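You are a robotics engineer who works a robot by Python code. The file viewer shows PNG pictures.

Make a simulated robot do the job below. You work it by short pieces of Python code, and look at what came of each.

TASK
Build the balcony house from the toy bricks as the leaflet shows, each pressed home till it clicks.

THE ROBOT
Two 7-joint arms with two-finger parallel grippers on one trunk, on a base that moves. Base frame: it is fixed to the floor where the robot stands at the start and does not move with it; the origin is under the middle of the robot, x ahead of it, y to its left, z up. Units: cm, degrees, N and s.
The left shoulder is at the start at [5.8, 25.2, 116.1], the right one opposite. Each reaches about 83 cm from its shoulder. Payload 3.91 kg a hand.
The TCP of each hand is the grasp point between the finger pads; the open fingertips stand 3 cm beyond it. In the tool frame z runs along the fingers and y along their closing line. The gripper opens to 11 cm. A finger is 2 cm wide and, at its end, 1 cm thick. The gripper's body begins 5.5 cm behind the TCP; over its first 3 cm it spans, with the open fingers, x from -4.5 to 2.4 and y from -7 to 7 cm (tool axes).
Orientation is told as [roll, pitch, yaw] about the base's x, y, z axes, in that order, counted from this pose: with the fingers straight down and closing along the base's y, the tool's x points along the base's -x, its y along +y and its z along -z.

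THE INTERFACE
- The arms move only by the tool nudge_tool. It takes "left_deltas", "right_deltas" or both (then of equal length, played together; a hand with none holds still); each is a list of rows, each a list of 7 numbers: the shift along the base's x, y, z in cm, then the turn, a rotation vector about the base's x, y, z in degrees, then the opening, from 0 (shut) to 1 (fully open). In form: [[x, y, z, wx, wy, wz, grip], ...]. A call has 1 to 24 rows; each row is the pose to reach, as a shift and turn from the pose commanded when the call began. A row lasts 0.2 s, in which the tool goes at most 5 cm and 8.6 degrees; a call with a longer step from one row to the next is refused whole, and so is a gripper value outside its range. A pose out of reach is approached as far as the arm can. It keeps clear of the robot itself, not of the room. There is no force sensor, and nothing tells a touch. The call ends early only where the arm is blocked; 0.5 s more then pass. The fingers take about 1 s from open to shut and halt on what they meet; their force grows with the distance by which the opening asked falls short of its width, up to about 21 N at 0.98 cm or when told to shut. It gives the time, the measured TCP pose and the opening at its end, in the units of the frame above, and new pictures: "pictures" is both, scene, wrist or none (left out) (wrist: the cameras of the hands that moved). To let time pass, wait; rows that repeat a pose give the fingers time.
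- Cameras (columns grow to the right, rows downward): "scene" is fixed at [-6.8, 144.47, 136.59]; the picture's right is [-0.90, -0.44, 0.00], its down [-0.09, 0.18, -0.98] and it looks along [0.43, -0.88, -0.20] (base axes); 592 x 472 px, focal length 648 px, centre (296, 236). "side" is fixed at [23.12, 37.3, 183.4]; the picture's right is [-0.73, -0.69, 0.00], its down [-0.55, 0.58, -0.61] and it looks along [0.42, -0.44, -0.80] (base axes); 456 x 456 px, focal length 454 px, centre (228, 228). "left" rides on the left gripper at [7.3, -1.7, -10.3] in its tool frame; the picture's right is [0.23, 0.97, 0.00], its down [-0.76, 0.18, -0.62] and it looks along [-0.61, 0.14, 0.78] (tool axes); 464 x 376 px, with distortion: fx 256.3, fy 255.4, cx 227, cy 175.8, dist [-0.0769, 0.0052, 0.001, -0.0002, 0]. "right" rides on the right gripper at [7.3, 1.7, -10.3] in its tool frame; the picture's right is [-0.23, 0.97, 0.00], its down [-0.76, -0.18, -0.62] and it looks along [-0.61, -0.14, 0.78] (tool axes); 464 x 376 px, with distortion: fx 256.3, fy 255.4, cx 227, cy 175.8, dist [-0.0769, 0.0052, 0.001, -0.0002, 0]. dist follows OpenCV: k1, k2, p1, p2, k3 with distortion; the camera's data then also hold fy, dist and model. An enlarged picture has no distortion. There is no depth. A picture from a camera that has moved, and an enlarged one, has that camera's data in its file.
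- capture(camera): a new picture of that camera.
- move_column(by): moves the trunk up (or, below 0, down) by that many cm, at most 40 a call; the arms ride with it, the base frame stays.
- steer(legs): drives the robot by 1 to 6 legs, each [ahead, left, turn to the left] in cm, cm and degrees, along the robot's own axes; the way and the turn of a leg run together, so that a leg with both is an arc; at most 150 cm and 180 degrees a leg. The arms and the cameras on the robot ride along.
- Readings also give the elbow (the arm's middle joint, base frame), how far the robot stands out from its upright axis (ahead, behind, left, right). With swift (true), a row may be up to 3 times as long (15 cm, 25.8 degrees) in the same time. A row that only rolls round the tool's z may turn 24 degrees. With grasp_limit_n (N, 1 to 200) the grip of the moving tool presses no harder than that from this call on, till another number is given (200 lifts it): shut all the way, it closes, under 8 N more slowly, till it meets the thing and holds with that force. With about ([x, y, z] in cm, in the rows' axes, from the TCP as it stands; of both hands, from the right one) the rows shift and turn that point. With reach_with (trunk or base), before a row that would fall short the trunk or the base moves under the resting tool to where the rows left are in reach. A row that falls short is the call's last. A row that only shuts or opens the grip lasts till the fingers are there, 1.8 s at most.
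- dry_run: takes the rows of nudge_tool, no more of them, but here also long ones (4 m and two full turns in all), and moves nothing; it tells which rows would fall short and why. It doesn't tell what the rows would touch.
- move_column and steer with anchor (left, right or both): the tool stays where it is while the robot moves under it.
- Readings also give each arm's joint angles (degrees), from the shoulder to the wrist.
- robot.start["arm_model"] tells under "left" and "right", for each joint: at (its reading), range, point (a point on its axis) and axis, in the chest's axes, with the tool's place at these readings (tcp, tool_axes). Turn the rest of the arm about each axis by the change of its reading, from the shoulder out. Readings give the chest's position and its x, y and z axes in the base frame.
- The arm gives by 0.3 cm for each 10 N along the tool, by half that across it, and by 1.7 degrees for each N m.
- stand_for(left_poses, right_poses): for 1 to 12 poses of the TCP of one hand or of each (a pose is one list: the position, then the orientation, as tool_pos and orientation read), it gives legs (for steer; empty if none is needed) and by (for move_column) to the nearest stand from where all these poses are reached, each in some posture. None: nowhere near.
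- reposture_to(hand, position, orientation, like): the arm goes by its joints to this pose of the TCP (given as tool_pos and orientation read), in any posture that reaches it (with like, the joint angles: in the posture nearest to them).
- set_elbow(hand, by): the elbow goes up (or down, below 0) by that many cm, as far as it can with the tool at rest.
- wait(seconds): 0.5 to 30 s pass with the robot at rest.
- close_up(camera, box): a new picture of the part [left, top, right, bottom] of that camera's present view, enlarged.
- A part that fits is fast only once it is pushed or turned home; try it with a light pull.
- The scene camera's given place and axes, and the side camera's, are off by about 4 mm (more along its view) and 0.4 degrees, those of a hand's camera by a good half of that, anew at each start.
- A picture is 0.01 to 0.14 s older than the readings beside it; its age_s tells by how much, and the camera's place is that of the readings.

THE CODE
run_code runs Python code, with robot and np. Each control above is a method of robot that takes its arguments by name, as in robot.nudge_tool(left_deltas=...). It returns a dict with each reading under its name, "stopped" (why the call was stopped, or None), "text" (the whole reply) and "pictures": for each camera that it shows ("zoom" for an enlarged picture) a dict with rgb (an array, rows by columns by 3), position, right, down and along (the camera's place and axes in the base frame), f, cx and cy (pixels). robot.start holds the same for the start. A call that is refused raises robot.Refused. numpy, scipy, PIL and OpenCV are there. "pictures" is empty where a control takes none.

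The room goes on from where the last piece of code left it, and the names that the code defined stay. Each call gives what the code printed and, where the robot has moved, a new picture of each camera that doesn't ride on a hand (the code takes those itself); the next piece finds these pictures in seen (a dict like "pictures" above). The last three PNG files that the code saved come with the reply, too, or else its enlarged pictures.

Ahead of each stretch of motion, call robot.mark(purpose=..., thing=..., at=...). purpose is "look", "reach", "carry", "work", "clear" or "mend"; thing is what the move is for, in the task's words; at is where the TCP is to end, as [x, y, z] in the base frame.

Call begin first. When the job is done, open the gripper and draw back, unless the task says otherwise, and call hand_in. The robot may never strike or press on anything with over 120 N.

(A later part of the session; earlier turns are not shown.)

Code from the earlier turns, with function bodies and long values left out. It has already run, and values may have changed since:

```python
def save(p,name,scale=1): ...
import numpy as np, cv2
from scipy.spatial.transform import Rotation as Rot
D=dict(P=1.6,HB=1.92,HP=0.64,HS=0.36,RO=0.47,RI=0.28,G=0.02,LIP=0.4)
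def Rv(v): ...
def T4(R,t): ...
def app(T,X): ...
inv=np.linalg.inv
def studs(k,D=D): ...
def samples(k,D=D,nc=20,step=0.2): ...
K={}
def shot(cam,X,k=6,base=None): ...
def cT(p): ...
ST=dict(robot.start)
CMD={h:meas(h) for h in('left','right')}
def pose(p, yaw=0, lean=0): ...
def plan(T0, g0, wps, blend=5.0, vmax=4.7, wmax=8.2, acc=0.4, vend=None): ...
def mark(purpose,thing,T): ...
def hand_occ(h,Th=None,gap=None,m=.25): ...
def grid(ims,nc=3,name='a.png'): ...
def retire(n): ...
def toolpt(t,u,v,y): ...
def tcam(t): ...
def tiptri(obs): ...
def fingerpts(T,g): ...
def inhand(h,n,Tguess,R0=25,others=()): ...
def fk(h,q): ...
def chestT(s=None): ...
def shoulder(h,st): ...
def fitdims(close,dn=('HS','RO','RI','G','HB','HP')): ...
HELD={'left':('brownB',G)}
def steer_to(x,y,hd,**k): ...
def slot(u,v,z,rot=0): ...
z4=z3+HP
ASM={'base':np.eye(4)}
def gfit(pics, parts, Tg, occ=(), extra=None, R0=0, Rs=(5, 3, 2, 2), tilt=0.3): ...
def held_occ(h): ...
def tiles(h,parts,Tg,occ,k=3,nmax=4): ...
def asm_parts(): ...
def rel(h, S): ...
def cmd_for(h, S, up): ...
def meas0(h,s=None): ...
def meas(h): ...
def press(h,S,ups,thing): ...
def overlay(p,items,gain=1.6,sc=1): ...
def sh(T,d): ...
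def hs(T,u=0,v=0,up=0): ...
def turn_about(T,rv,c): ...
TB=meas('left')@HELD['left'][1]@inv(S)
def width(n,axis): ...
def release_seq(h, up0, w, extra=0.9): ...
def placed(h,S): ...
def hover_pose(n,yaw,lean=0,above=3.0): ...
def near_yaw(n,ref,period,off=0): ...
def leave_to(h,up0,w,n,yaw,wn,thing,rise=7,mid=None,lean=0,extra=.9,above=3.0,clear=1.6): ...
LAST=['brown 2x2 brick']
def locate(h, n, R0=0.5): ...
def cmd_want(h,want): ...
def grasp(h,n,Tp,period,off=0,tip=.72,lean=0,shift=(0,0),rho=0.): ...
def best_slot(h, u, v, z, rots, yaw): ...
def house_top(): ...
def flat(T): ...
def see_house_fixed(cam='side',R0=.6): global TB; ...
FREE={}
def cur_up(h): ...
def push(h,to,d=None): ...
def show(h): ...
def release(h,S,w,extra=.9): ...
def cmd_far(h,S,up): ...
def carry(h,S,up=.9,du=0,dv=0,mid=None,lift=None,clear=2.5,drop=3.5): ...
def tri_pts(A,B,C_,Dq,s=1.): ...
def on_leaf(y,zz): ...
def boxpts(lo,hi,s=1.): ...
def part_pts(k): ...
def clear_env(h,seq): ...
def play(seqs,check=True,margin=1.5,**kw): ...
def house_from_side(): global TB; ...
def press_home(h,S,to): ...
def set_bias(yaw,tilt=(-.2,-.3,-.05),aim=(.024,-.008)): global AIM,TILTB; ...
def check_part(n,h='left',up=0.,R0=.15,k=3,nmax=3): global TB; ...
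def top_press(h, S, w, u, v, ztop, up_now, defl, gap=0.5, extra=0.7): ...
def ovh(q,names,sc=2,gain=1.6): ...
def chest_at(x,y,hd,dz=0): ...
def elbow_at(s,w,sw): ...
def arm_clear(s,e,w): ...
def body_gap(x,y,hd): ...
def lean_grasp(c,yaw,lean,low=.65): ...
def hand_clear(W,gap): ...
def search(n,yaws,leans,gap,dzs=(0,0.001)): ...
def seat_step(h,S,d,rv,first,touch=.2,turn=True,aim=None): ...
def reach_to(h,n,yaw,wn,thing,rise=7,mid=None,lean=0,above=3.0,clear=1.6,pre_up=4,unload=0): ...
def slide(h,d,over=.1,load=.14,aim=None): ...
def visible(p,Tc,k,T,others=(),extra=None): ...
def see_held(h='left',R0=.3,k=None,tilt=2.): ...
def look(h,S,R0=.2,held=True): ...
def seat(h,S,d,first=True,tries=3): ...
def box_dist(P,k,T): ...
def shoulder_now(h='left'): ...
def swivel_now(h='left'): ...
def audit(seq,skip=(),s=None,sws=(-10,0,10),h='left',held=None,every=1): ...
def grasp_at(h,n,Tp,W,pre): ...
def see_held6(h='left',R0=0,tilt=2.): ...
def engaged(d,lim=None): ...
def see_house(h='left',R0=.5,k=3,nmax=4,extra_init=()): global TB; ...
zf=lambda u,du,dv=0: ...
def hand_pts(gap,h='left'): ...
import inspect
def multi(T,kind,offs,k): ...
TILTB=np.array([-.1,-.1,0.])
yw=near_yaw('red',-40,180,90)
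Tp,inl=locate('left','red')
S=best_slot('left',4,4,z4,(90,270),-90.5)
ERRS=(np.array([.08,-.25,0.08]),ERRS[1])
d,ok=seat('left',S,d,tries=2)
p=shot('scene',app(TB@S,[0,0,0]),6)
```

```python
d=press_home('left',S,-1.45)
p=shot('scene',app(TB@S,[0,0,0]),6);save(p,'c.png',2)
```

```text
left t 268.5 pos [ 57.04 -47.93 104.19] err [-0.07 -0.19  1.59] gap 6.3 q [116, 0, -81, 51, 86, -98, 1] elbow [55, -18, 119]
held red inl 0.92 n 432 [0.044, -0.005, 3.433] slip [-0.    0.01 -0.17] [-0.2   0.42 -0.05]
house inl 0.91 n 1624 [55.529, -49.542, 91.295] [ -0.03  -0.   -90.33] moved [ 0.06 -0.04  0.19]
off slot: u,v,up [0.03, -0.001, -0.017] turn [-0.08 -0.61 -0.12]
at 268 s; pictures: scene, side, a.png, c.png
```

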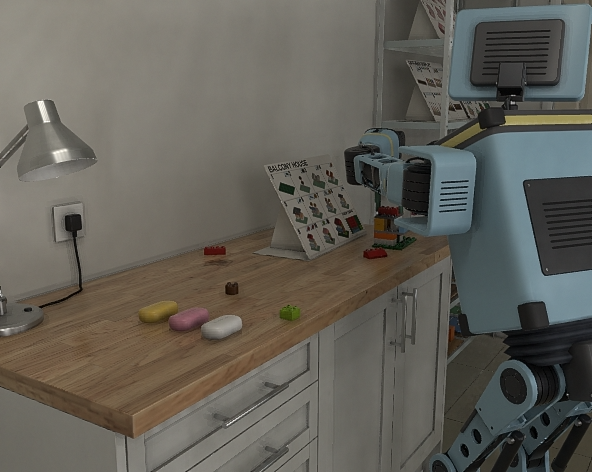

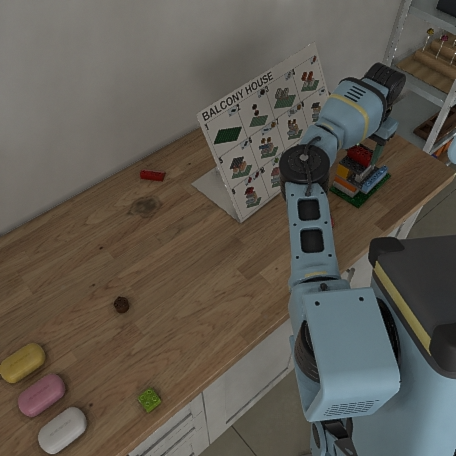

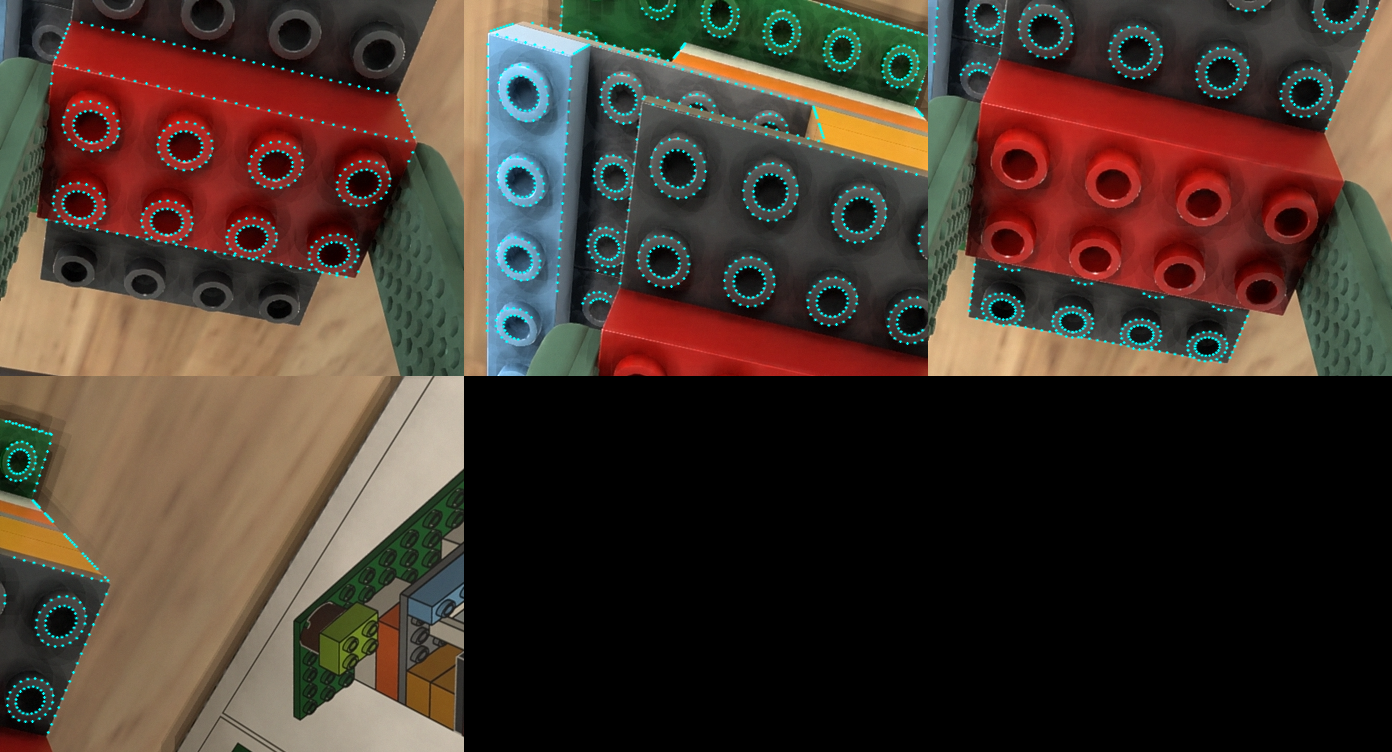

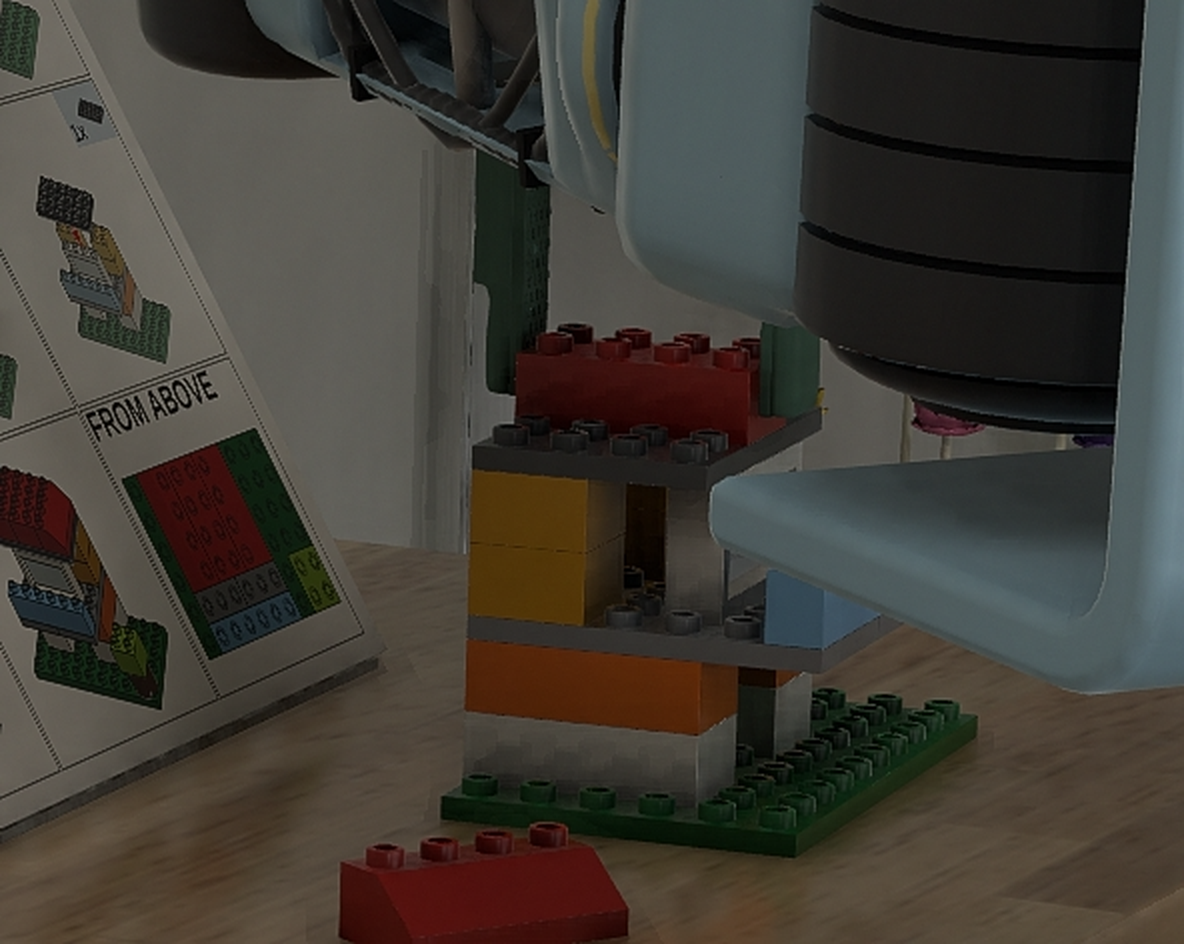

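```python
release('left',S,6.37)
yw=near_yaw('slopeA',-40,180,90);print(yw)
reach_to('left','slopeA',yw,6.4,'red roof slope',rise=2.8,mid=[pose([56.2,-38,106.3],-66,0)],pre_up=3)
Tp,inl=locate('left','slopeA')
house_from_side()
```

```text
left t 269.3 pos [ 57.18 -47.91 104.26] err [-0.06 -0.12  0.13] gap 7.25 q [116, 0, -81, 51, 86, -98, 1] elbow [55, -18, 119]
-35.36586220305077
clearance leaflet, wall [10.97 39.31]
left t 272.0 pos [ 54.9  -30.3   99.14] err [ 0.15 -0.11  0.05] gap 7.96 q [111, 33, -85, 105, 90, -94, 77] elbow [64, -1, 116]
slopeA inl 0.90 n 321 [55.178, -30.204, 91.107] -125.64 moved [0.14 0.09 0.06] -0.27
side house inl 0.63 [ 55.54 -49.71  91.05] -90.33 vs [ 55.53 -49.54  91.11] -90.33
at 272 s; pictures: scene, side, a.png
```

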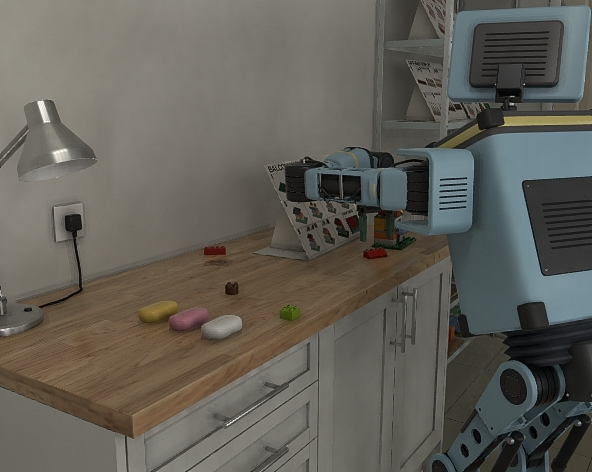

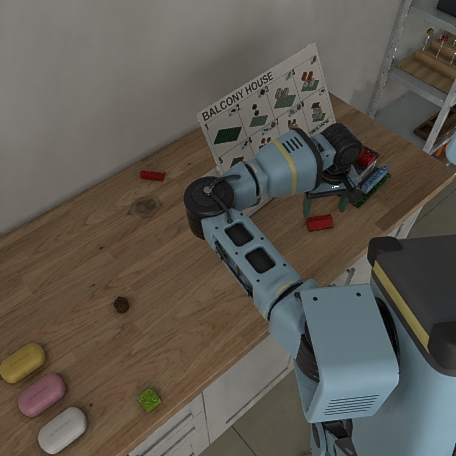

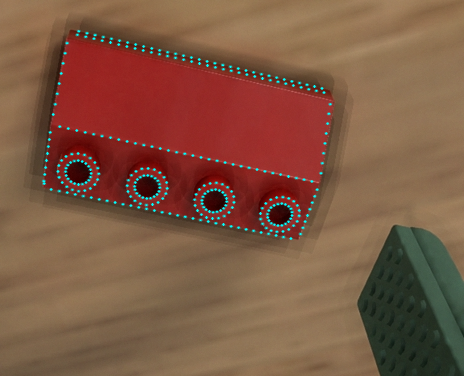

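```python
import re
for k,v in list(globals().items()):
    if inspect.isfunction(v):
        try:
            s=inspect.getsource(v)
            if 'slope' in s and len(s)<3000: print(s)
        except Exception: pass
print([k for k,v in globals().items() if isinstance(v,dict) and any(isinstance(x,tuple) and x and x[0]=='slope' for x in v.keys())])
p=shot('left',app(Tp,[2.2,-1.2,.5]),6);save(p,'l.png',2)
```

```text
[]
at 272 s; pictures: l.png
```

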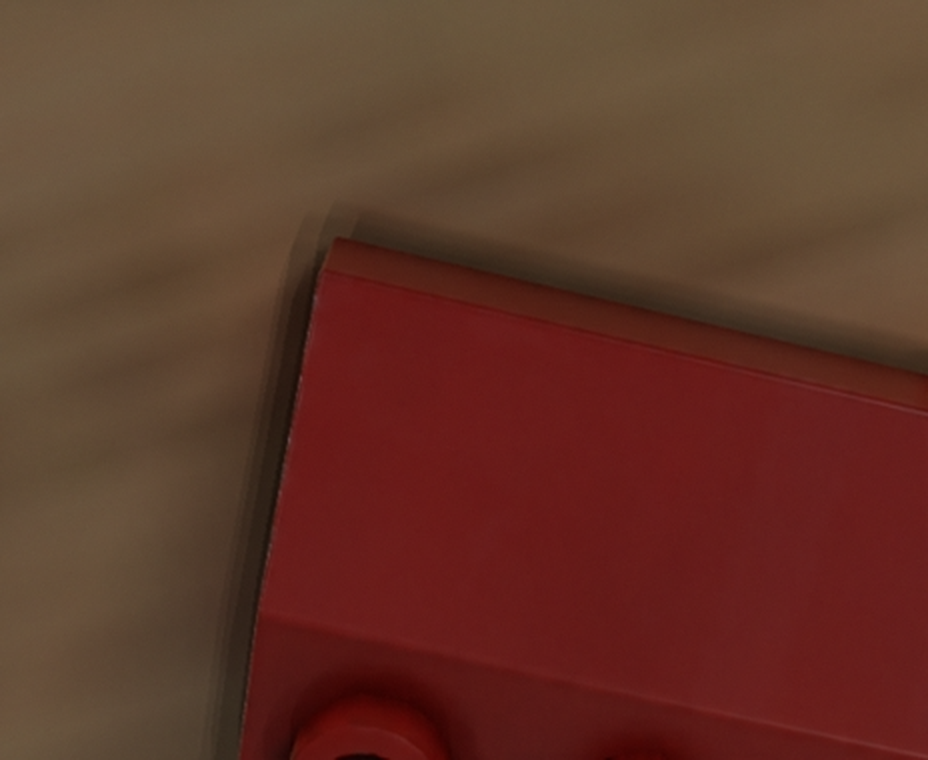

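```python
def consts(c):
    out=list(c.co_consts)
    for x in c.co_consts:
        if hasattr(x,'co_consts'): out+=consts(x)
    return out
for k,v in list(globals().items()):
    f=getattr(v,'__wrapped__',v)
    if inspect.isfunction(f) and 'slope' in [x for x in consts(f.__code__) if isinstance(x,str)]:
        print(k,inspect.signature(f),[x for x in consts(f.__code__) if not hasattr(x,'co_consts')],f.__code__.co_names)
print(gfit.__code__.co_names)
# measure lip height: back-project lip edge on the front face plane
Tc=cT(p)
def onface(p,u,v,T,ax,val):
    Tl=inv(T)@cT(p);dl=Tl[:3,:3]@np.array([(u-p['cx'])/p['f'],(v-p['cy'])/p['f'],1]);s=(val-Tl[ax,3])/dl[ax];return Tl[:3,3]+s*dl
for uv in((338,237),(324,270),(926,412),(926,376)): print(onface(p,uv[0]/2,uv[1]/2,Tp,1,-1.585))
print(onface(p,130,306,Tp,2,1.92))
```

```text
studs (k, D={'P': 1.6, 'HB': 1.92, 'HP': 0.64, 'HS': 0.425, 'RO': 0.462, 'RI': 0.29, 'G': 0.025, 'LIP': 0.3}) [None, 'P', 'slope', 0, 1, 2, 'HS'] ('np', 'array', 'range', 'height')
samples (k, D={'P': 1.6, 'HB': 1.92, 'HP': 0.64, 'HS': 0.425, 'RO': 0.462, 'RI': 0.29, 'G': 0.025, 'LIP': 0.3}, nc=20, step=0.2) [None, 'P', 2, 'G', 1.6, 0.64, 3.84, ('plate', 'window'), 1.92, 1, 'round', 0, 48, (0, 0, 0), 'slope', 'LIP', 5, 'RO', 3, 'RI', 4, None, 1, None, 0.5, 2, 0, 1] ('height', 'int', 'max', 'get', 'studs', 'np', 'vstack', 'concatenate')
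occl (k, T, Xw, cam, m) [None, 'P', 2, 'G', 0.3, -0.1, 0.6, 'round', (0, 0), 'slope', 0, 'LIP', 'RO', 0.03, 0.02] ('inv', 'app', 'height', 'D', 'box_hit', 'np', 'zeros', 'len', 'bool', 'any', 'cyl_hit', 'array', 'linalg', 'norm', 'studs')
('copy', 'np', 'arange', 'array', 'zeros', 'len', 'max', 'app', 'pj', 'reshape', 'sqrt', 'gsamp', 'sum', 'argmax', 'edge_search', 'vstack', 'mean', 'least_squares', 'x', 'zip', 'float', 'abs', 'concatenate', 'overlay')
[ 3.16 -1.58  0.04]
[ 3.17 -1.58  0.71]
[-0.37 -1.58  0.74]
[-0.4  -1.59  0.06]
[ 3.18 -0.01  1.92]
at 272 s; pictures: none, as the robot has not moved
```

```python
D['LIP']=.64
for f in (studs,samples):
    for x in f.__defaults__:
        if isinstance(x,dict): x['LIP']=.64
Tp,inl=locate('left','slopeA')
if inl>.8:
    ims=grasp('left','slopeA',Tp,180,off=90,tip=0.6);grid(ims,name='b.png')
    print(ST['left_finger_gap'])
    S=best_slot('left',2,4,z4,(270,),-90.4)
    print('falls toward',(TB@S)[:3,:3]@[0,-1,0])
    Th=hs(cmd_far('left',S,1.0),-.45,.12,0);C=CMD['left']
    a=sh(C,[0,0,7]);b=hs(Th,-5,0,1.2);c=hs(Th,-1.2,0,.5)
    seq=plan(C,0,[(sh(C,[0,0,1.5]),0),(a,0),(b,0),(c,0),(Th,0)],blend=4,vend=.2)
    for T,g in seq:
        P=app(T@HELD['left'][1],part_pts(K['slopeA']));print(T[:3,3].round(1),round(min(box_dist(P,K[n],TB@ASM[n]).min() for n in ASM),2),end=' | ')
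    audit(seq,held=6.3,every=3)
```

```text
slopeA inl 0.96 n 321 [55.186, -30.2, 91.097] -125.56 moved [0.15 0.1  0.05] -0.19
clearance leaflet, wall [10.73 43.42]
left t 274.5 pos [ 54.94 -30.32  94.73] err [ 0.16 -0.19  0.17] gap 6.24 q [107, 34, -88, 106, 85, -90, 77] elbow [64, -1, 114]
held slopeA inl 0.92 n 288 [0.046, 0.029, 3.677] slip [-0.03  0.06 -0.04] [-0.58  0.09 -0.37]
6.24
falls toward [0.01 1.   0.  ]
[ 55.  -30.1  95.5] 8.05 | [ 55.  -30.1  98.1] 8.34 | [ 55.2 -30.8 101.3] 8.92 | [ 55.5 -32.1 102.6] 7.79 | [ 55.9 -33.4 103.4] 6.73 | [ 56.2 -34.6 104.1] 5.71 | [ 56.5 -35.9 104.8] 4.74 | [ 56.8 -37.3 105.4] 3.78 | [ 57.1 -38.7 105.9] 2.88 | [ 57.3 -40.5 106.2] 1.83 | [ 57.3 -42.5 105.8] 1.04 | [ 57.3 -43.7 105.5] 0.67 | [ 57.3 -44.2 105.3] 0.49 | 0 [ 55.  -30.1  95.5] leaf 11.3 wall 44.2 table 1.6/9.9 black 7.1 d 43 arm [10.8, 14.0, 15.1]
3 [ 55.5 -32.1 102.6] leaf 12.8 wall 43.1 table 8.7/17.0 black 7.3 d 46 arm [14.8, 16.6, 17.6]
6 [ 56.5 -35.9 104.8] leaf 12.4 wall 41.1 table 10.8/19.2 black 5.1 d 50 arm [15.0, 16.8, 17.6]
9 [ 57.3 -40.5 106.2] leaf 12.3 wall 40.0 table 12.2/20.6 black 2.8 d 54 arm [15.6, 17.1, 17.6]
12 [ 57.3 -44.2 105.3] leaf 11.7 wall 39.6 table 11.3/19.7 red 1.2 d 57 arm [16.7, 17.6, 17.6]
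at 275 s; pictures: scene, side, a.png, b.png
```

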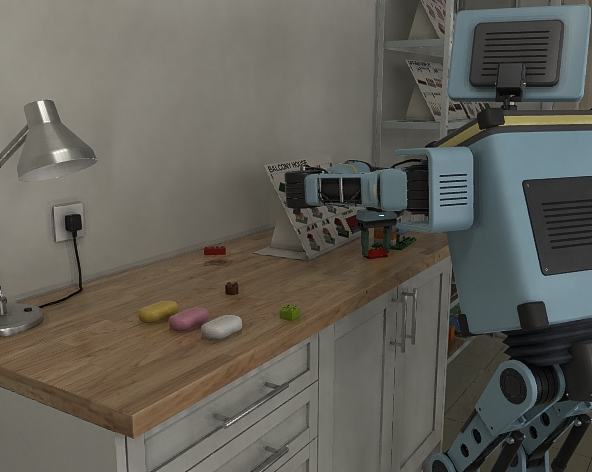

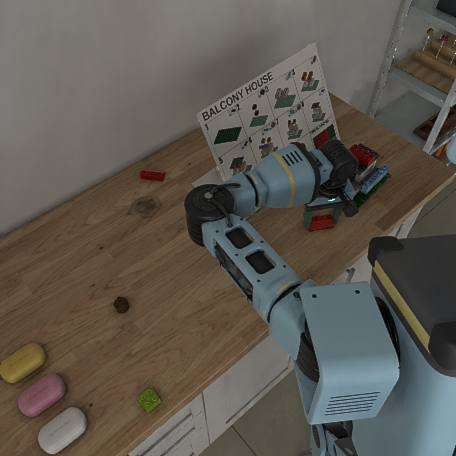

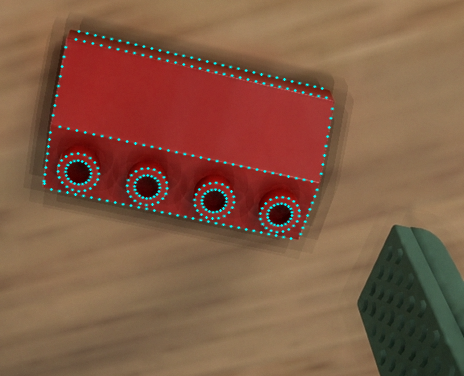

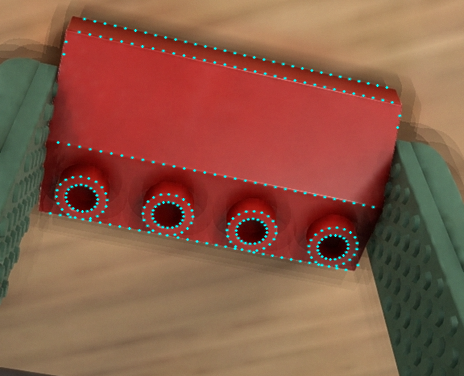

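```python
mark('carry',LAST[0],cmd_far('left',S,0))
play({'left':seq+[seq[-1]]})
d=look('left',S,.4)
```

```text
clearance leaflet, wall [11.24 39.41]
left t 277.7 pos [ 57.3  -44.2  105.54] err [ 0.07 -0.39  0.1 ] gap 6.24 q [117, 9, -82, 65, 90, -98, 6] elbow [58, -14, 119]
held slopeA inl 0.80 n 291 [0.069, -0.012, 3.606] slip [ 0.02 -0.04 -0.07] [ 0.93 -0.77  0.57]
house inl 0.90 n 1040 [55.573, -49.726, 91.124] [ -0.2    0.03 -90.44] moved [-0.03 -0.09  0.02]
off slot: u,v,up [-0.416, 0.041, 1.084] turn [-1.15 -1.36 -0.64]
at 278 s; pictures: scene, side, a.png
```

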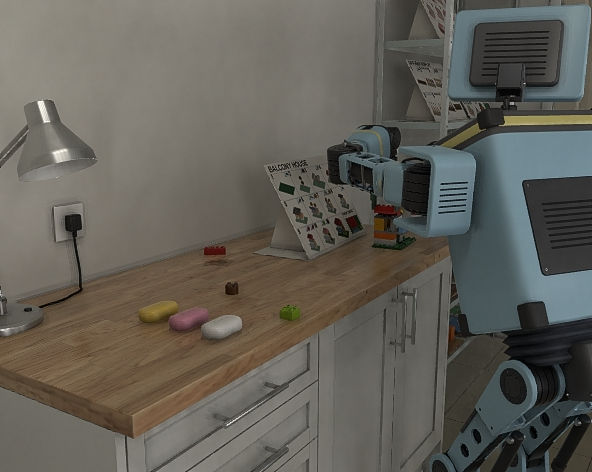

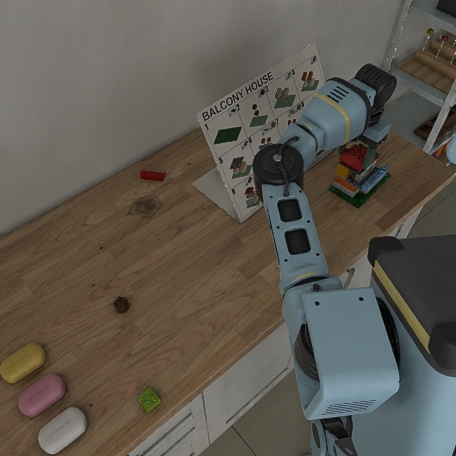

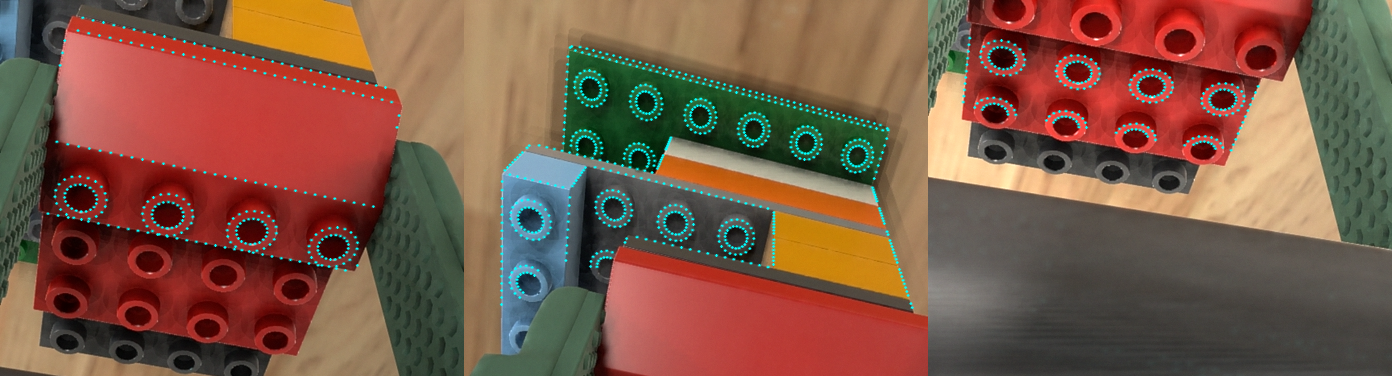

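```python
h='left';n,G=HELD[h];Th=meas(h);parts=[(K[n],np.eye(4))]
def grot(G): 
    R=G[:3,:3];R0_=np.round(R);return Rot.from_matrix(R@R0_.T).as_rotvec(degrees=True)
print('G',G[:3,3],grot(G))
Hr=inv(TB)@Th;print('hand vs house',grot(Hr))
res=[]
G0=T4(np.round(G[:3,:3]),G[:3,3])
for k,offs in((3,[[0,0,1.1]]),(4.5,[[1.6,0,1.1],[-1.6,0,1.1]]),(6,[[x,y,z] for x in(-2,2) for y,z in((-1,.8),(.8,2.))])):
    pics=multi(Th@G,K[n],offs,k)
    for Gi,tl in((G,2.),(G0,.2)):
        T,inl,ims,c=gfit(pics,parts,Th@Gi,[],hand_occ(h,m=.12),R0=0,tilt=tl)
        G2=inv(Th)@T;Tr=inv(TB)@T;print(k,tl,'inl %.2f %d'%(inl,c),G2[:3,3].round(3),grot(G2),'|',(Tr[:3,3]-S[:3,3]).round(3),Rot.from_matrix(Tr[:3,:3]@S[:3,:3].T).as_rotvec(degrees=True))
    if k==6: res+=ims
grid(res,2)
p=shot('scene',app(TB@S,[0,0,0]),6);save(p,'c.png',2)
```

```text
G [ 0.07 -0.01  3.61] [ 0.31 -0.44  0.43]
hand vs house [-0.84 -0.92 -0.21]
3 2.0 inl 0.81 291 [ 0.07 -0.01  3.61] [ 0.27 -0.43  0.41] | [-0.42  0.04  1.08] [-1.1  -1.36 -0.62]
3 0.2 inl 0.82 291 [ 0.07 -0.01  3.61] [ 0.16 -0.39  0.35] | [-0.42  0.04  1.08] [-1.   -1.31 -0.56]
4.5 2.0 inl 0.81 416 [ 0.07 -0.01  3.61] [ 0.2  -0.44  0.37] | [-0.41  0.04  1.08] [-1.03 -1.36 -0.58]
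4.5 0.2 inl 0.81 416 [ 0.07 -0.01  3.61] [ 0.15 -0.42  0.34] | [-0.41  0.05  1.08] [-0.99 -1.35 -0.54]
6 2.0 inl 0.79 340 [ 0.07 -0.    3.61] [ 0.06 -0.44  0.32] | [-0.41  0.05  1.08] [-0.89 -1.37 -0.53]
6 0.2 inl 0.78 340 [ 0.07 -0.    3.61] [ 0.05 -0.43  0.32] | [-0.41  0.05  1.08] [-0.88 -1.36 -0.52]
at 278 s; pictures: a.png, c.png
```

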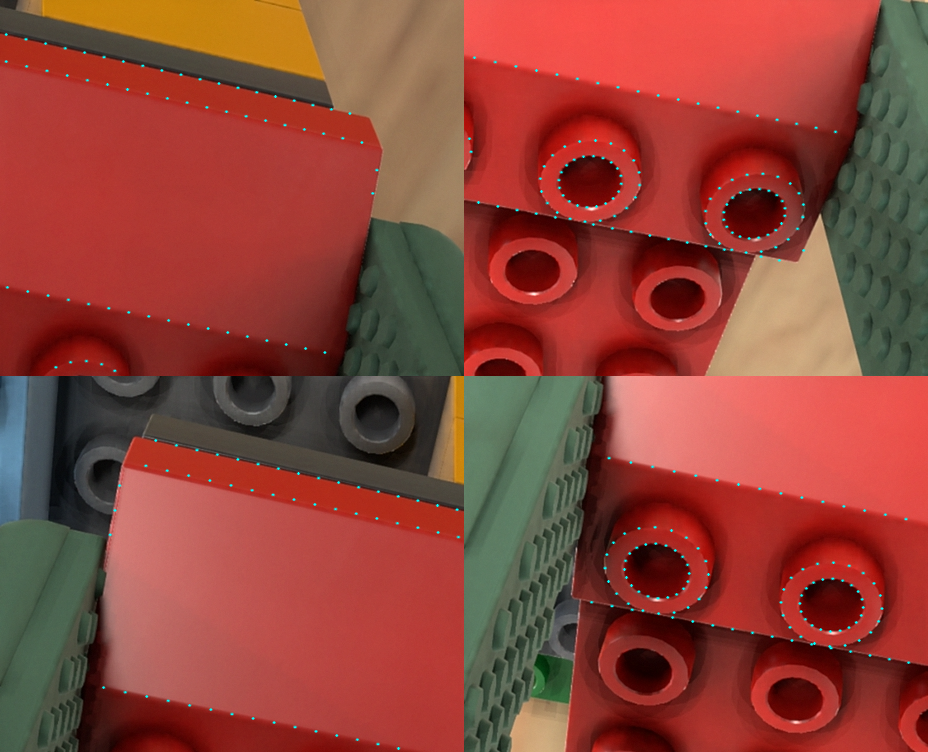

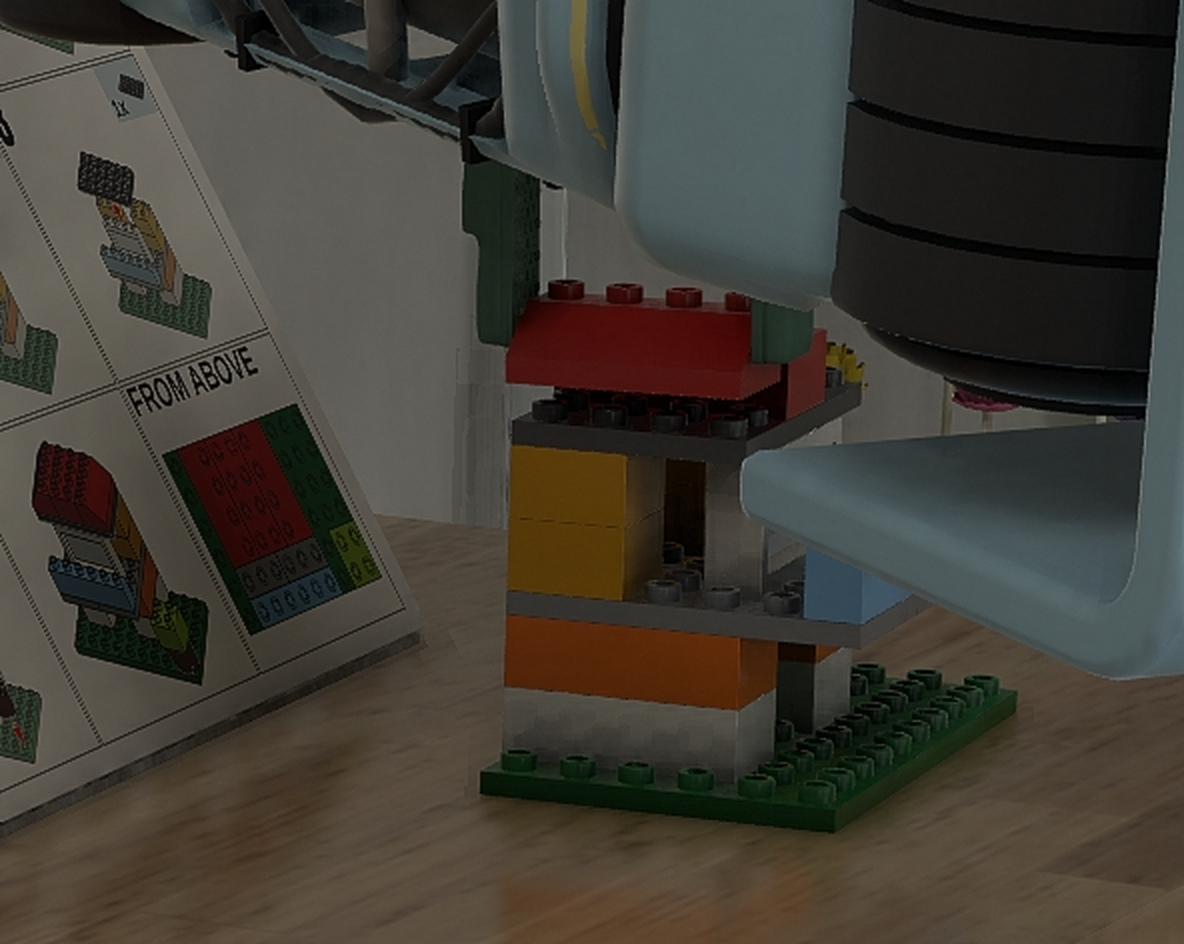

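```python
Gn=T4(Rv([.06,-.1,.32])@np.round(G2[:3,:3]),G2[:3,3]);HELD['left']=(n,Gn)
d=rel('left',S)
d,ok=seat('left',S,d,tries=1);print(ok)
p=shot('scene',app(TB@S,[0,0,0]),6);save(p,'c.png',2)
```

```text
off slot: u,v,up [-0.411, 0.049, 1.076] turn [-0.89 -1.03 -0.53]
left t 278.9 pos [ 57.21 -44.7  104.8 ] err [-0.16 -0.2   0.3 ] gap 6.24 q [118, 8, -84, 64, 91, -98, 6] elbow [58, -14, 120]
house inl 0.87 n 1008 [55.475, -49.548, 91.084] [ -0.08   0.07 -90.48] moved [-0.1   0.18 -0.04]
off slot: u,v,up [-0.035, -0.075, 0.427] turn [-0.03 -0.23  0.01]
False
at 279 s; pictures: scene, side, a.png, c.png
```

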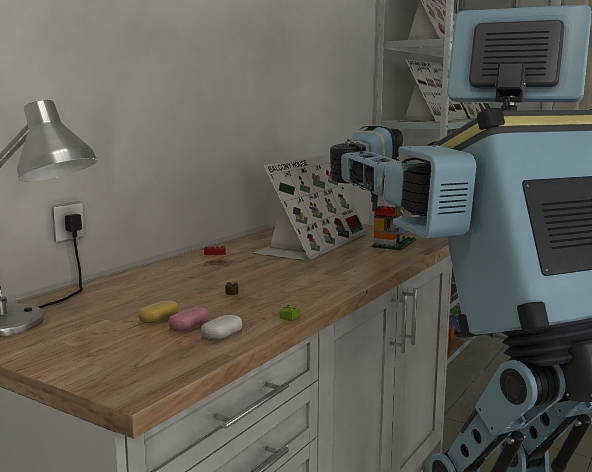

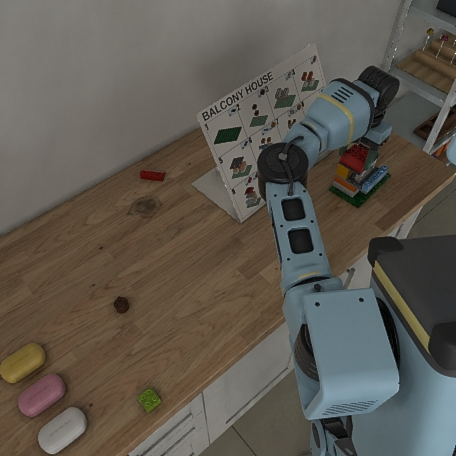

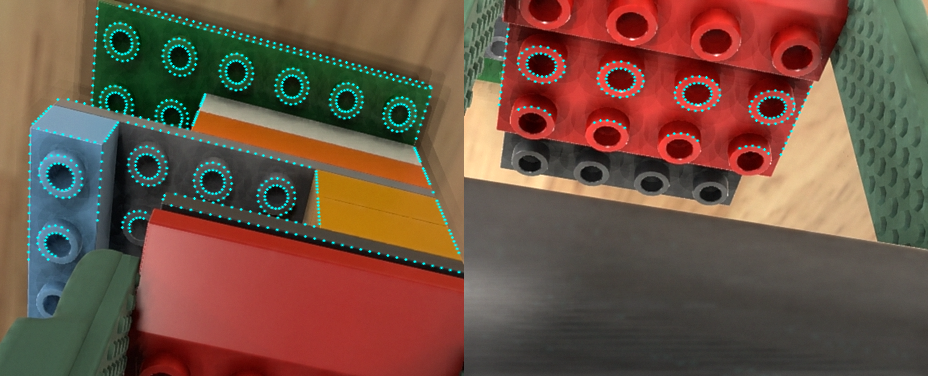

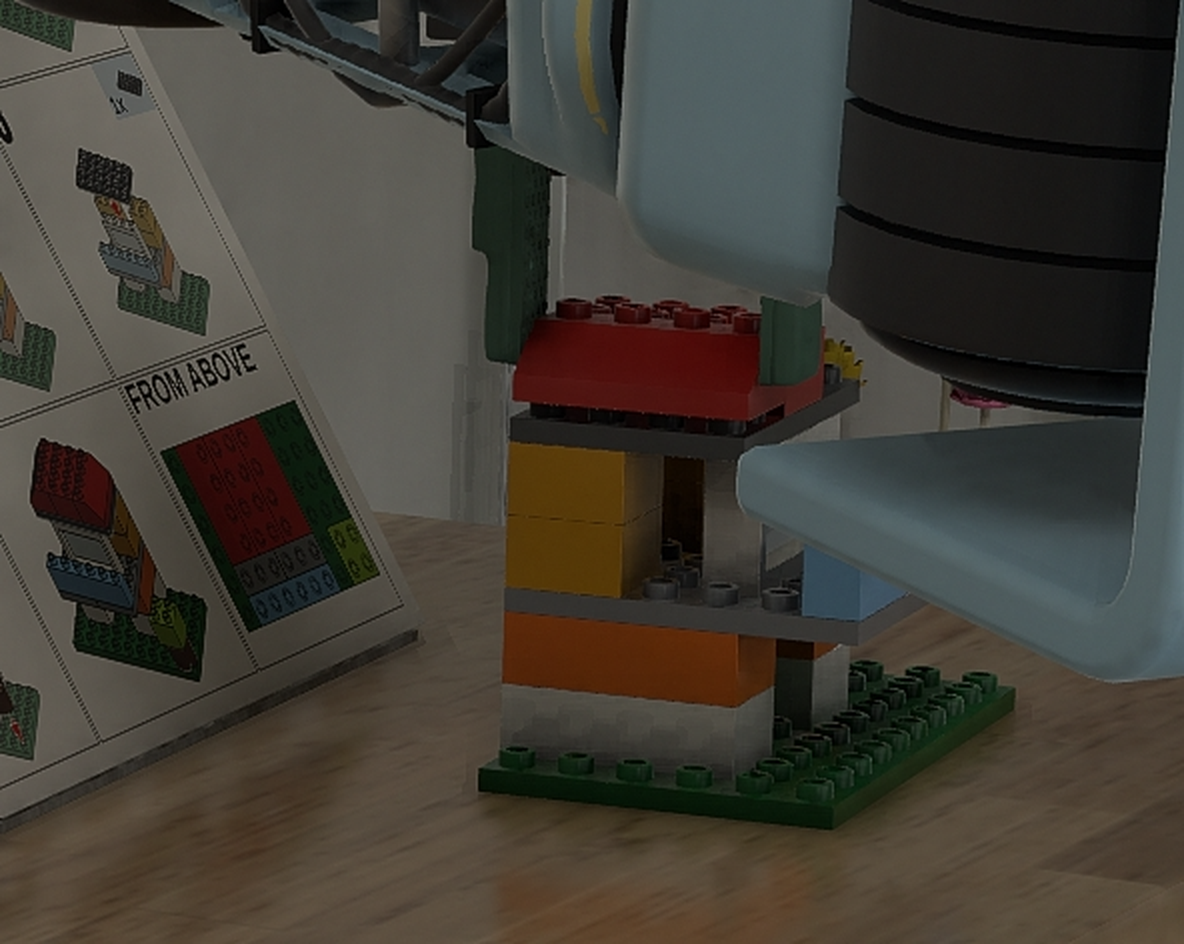

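```python
AIM=np.array([.0,-.003])
slide('left',d,aim=AIM)
d=look('left',S,.2,held=False);print(engaged(d))
p=shot('scene',app(TB@S,[0,0,0]),6);save(p,'c.png',2)
```

```text
left t 279.9 pos [ 57.22 -44.89 104.97] err [-0.13 -0.31  0.29] gap 6.24 q [118, 7, -84, 63, 91, -98, 6] elbow [57, -15, 120]
house inl 0.88 n 1018 [55.665, -49.691, 91.058] [ -0.04   0.14 -90.69] moved [ 0.19 -0.14 -0.03]
off slot: u,v,up [-0.015, -0.079, 0.428] turn [-0.03 -0.14  0.38]
False
at 280 s; pictures: scene, side, a.png, c.png
```

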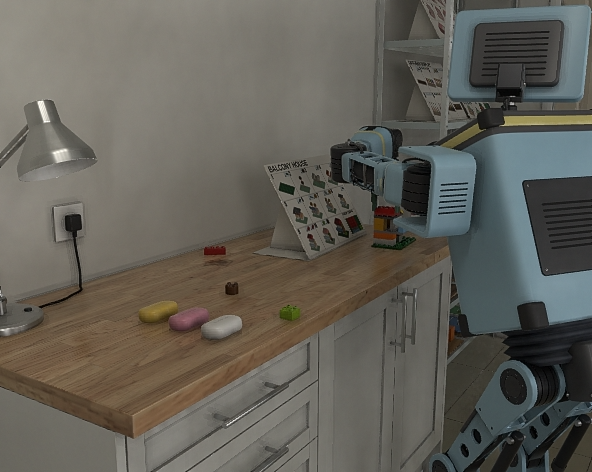

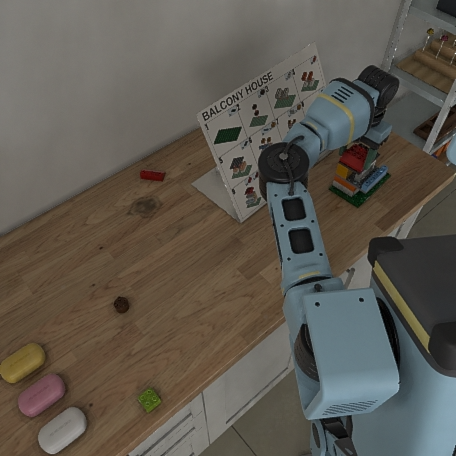

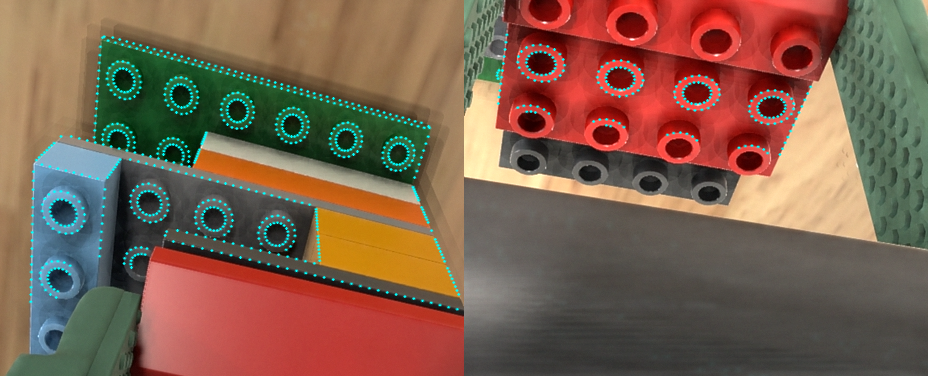

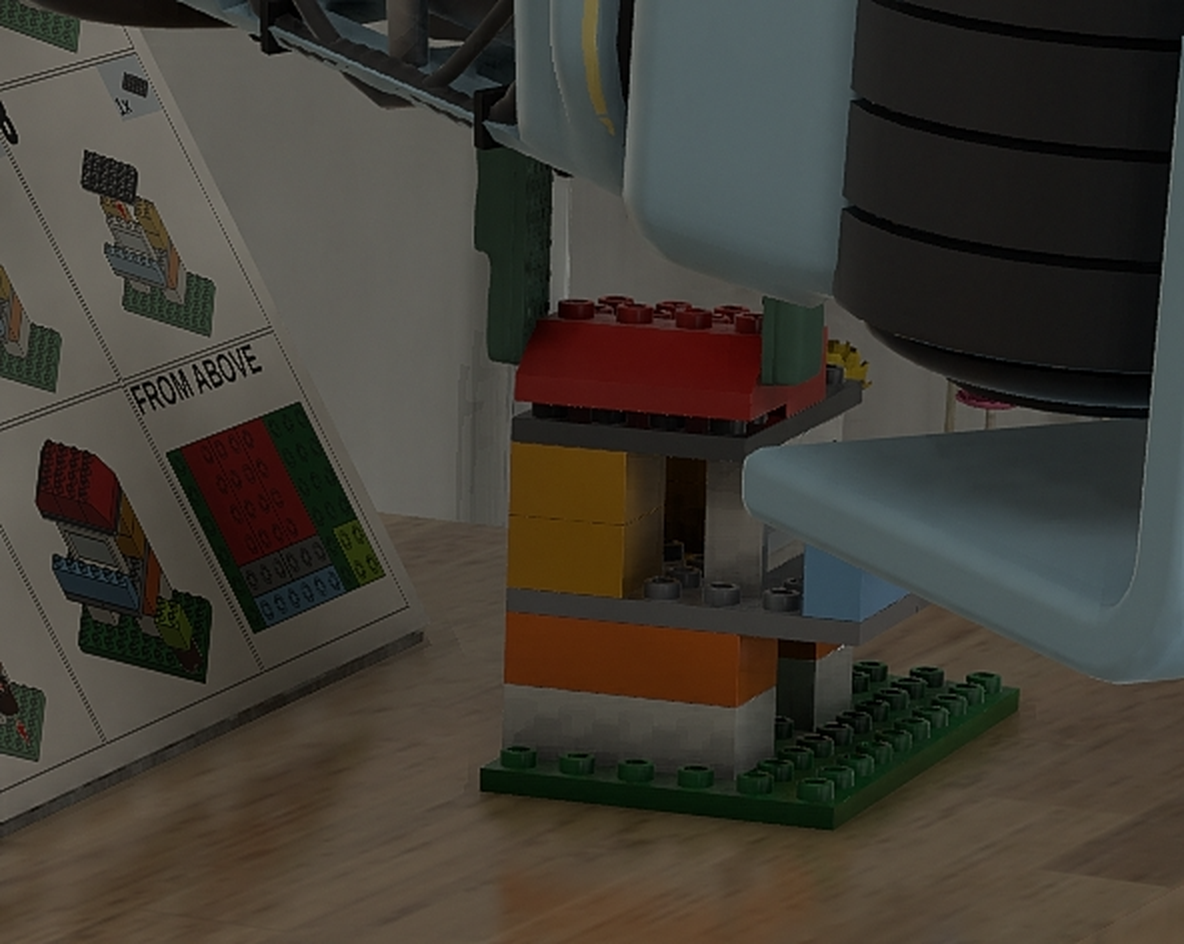

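```python
def retap(h,S,d,aim,top=.6,touch=.2,gain=1.,yaw_lim=.25):
    C=CMD[h].copy();e=(np.array(aim)-d[0][:2])*gain;ey=d[1][2]-TILTB[2]
    z=lambda T,u:sh(T,[0,0,FREE['z']+u-CMD[h][2,3]]);C2=C
    if abs(ey)>yaw_lim: C2=turn_about(C,TB[:3,:3]@np.array([0,0,-ey*.75]),app(C@HELD[h][1],[0,0,0]))
    C2=hs(C2,e[0],e[1],0)
    seq=[(z(C,top),0),(z(C2,top),0),(z(C2,.52),0),(z(C2,.42),0),(z(C2,touch),0)]
    mark('carry',LAST[0],z(C2,0));play({h:seq},check=False)
print(cur_up('left'))
retap('left',S,d,(-.012,0.))
d=look('left',S,.2,held=False);print(engaged(d))
p=shot('scene',app(TB@S,[0,0,0]),6);save(p,'c.png',2)
```

```text
0.18639006445525297
left t 281.2 pos [ 57.42 -44.93 104.75] err [-0.08 -0.33  0.38] gap 6.24 q [117, 7, -84, 62, 91, -98, 5] elbow [58, -14, 120]
house inl 0.88 n 1004 [55.669, -49.705, 91.251] [ -0.11   0.05 -90.81] moved [ 0.   -0.01  0.19]
off slot: u,v,up [0.01, 0.001, 0.343] turn [-0.24 -0.11 -0.06]
True
at 281 s; pictures: scene, side, a.png, c.png
```

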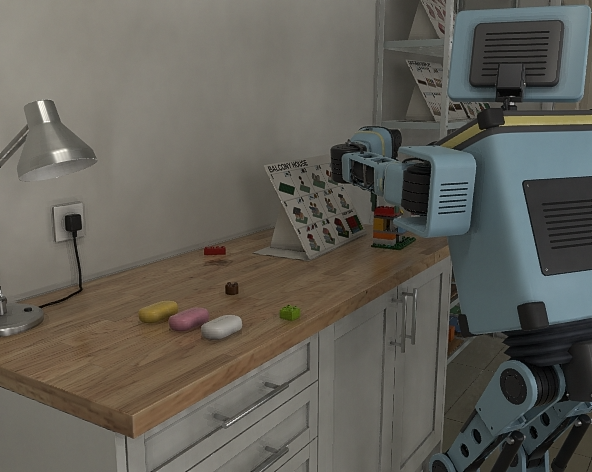

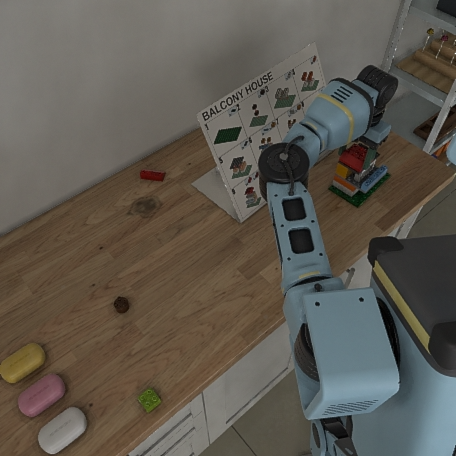

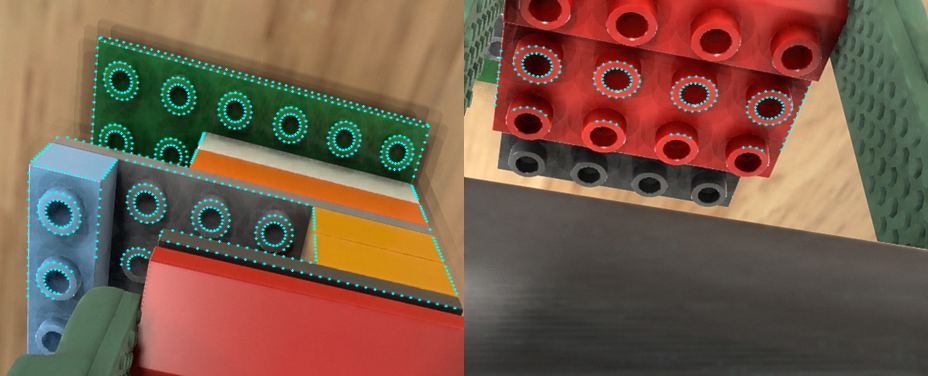

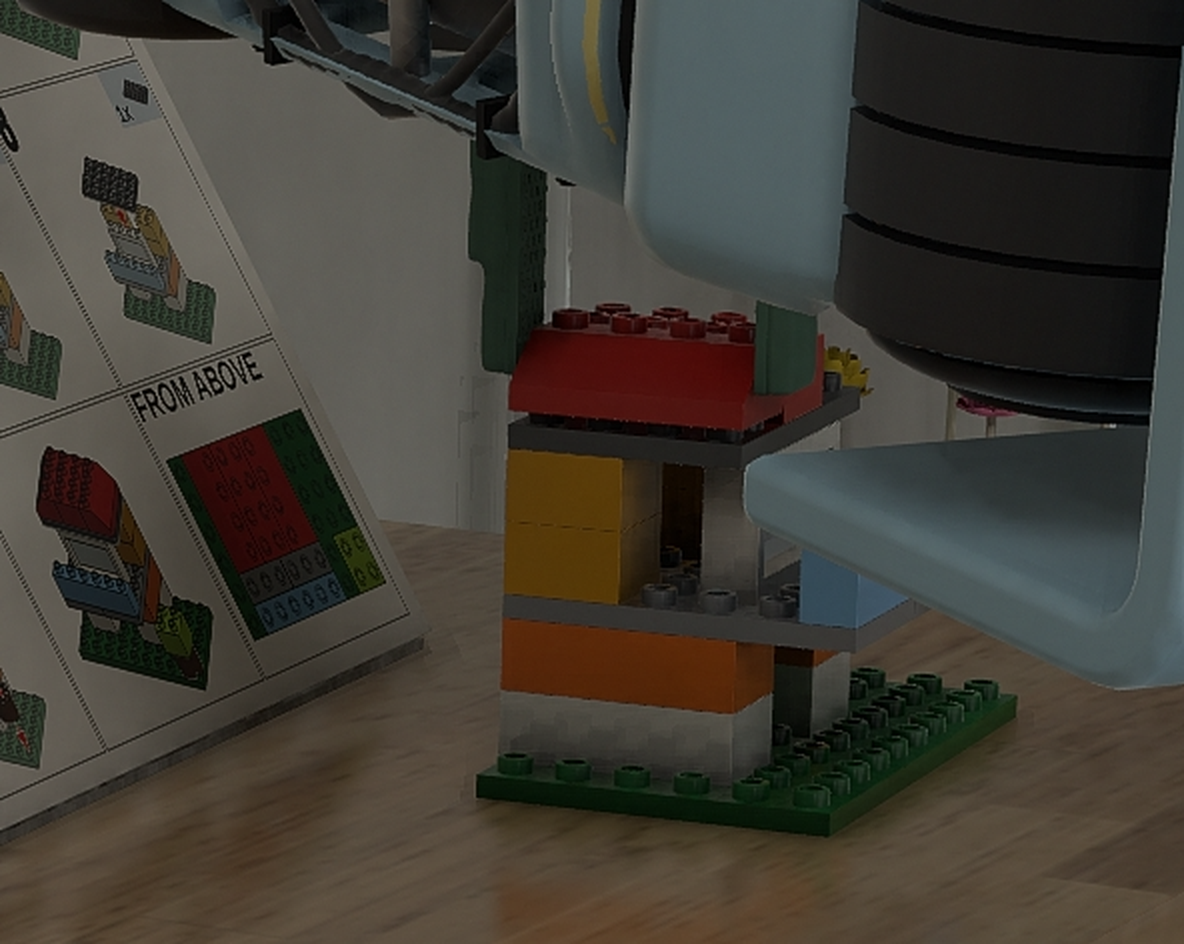

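```python
d=press_home('left',S,-1.45)
p=shot('scene',app(TB@S,[0,0,0]),6);save(p,'c.png',2)
```

```text
left t 282.7 pos [ 57.37 -44.86 104.3 ] err [-0.11 -0.25  1.43] gap 6.28 q [117, 8, -84, 63, 90, -97, 5] elbow [58, -14, 119]
held slopeA inl 0.87 n 261 [-0.076, 0.007, 3.588] slip [-0.14  0.01 -0.03] [-0.17 -3.21 -0.1 ]
house inl 0.89 n 999 [55.644, -49.634, 91.073] [ -0.15   0.14 -90.91] moved [-0.02  0.07 -0.18]
off slot: u,v,up [0.158, 0.012, -0.06] turn [ 0.28 -3.87  0.05]
at 283 s; pictures: scene, side, a.png, c.png
```

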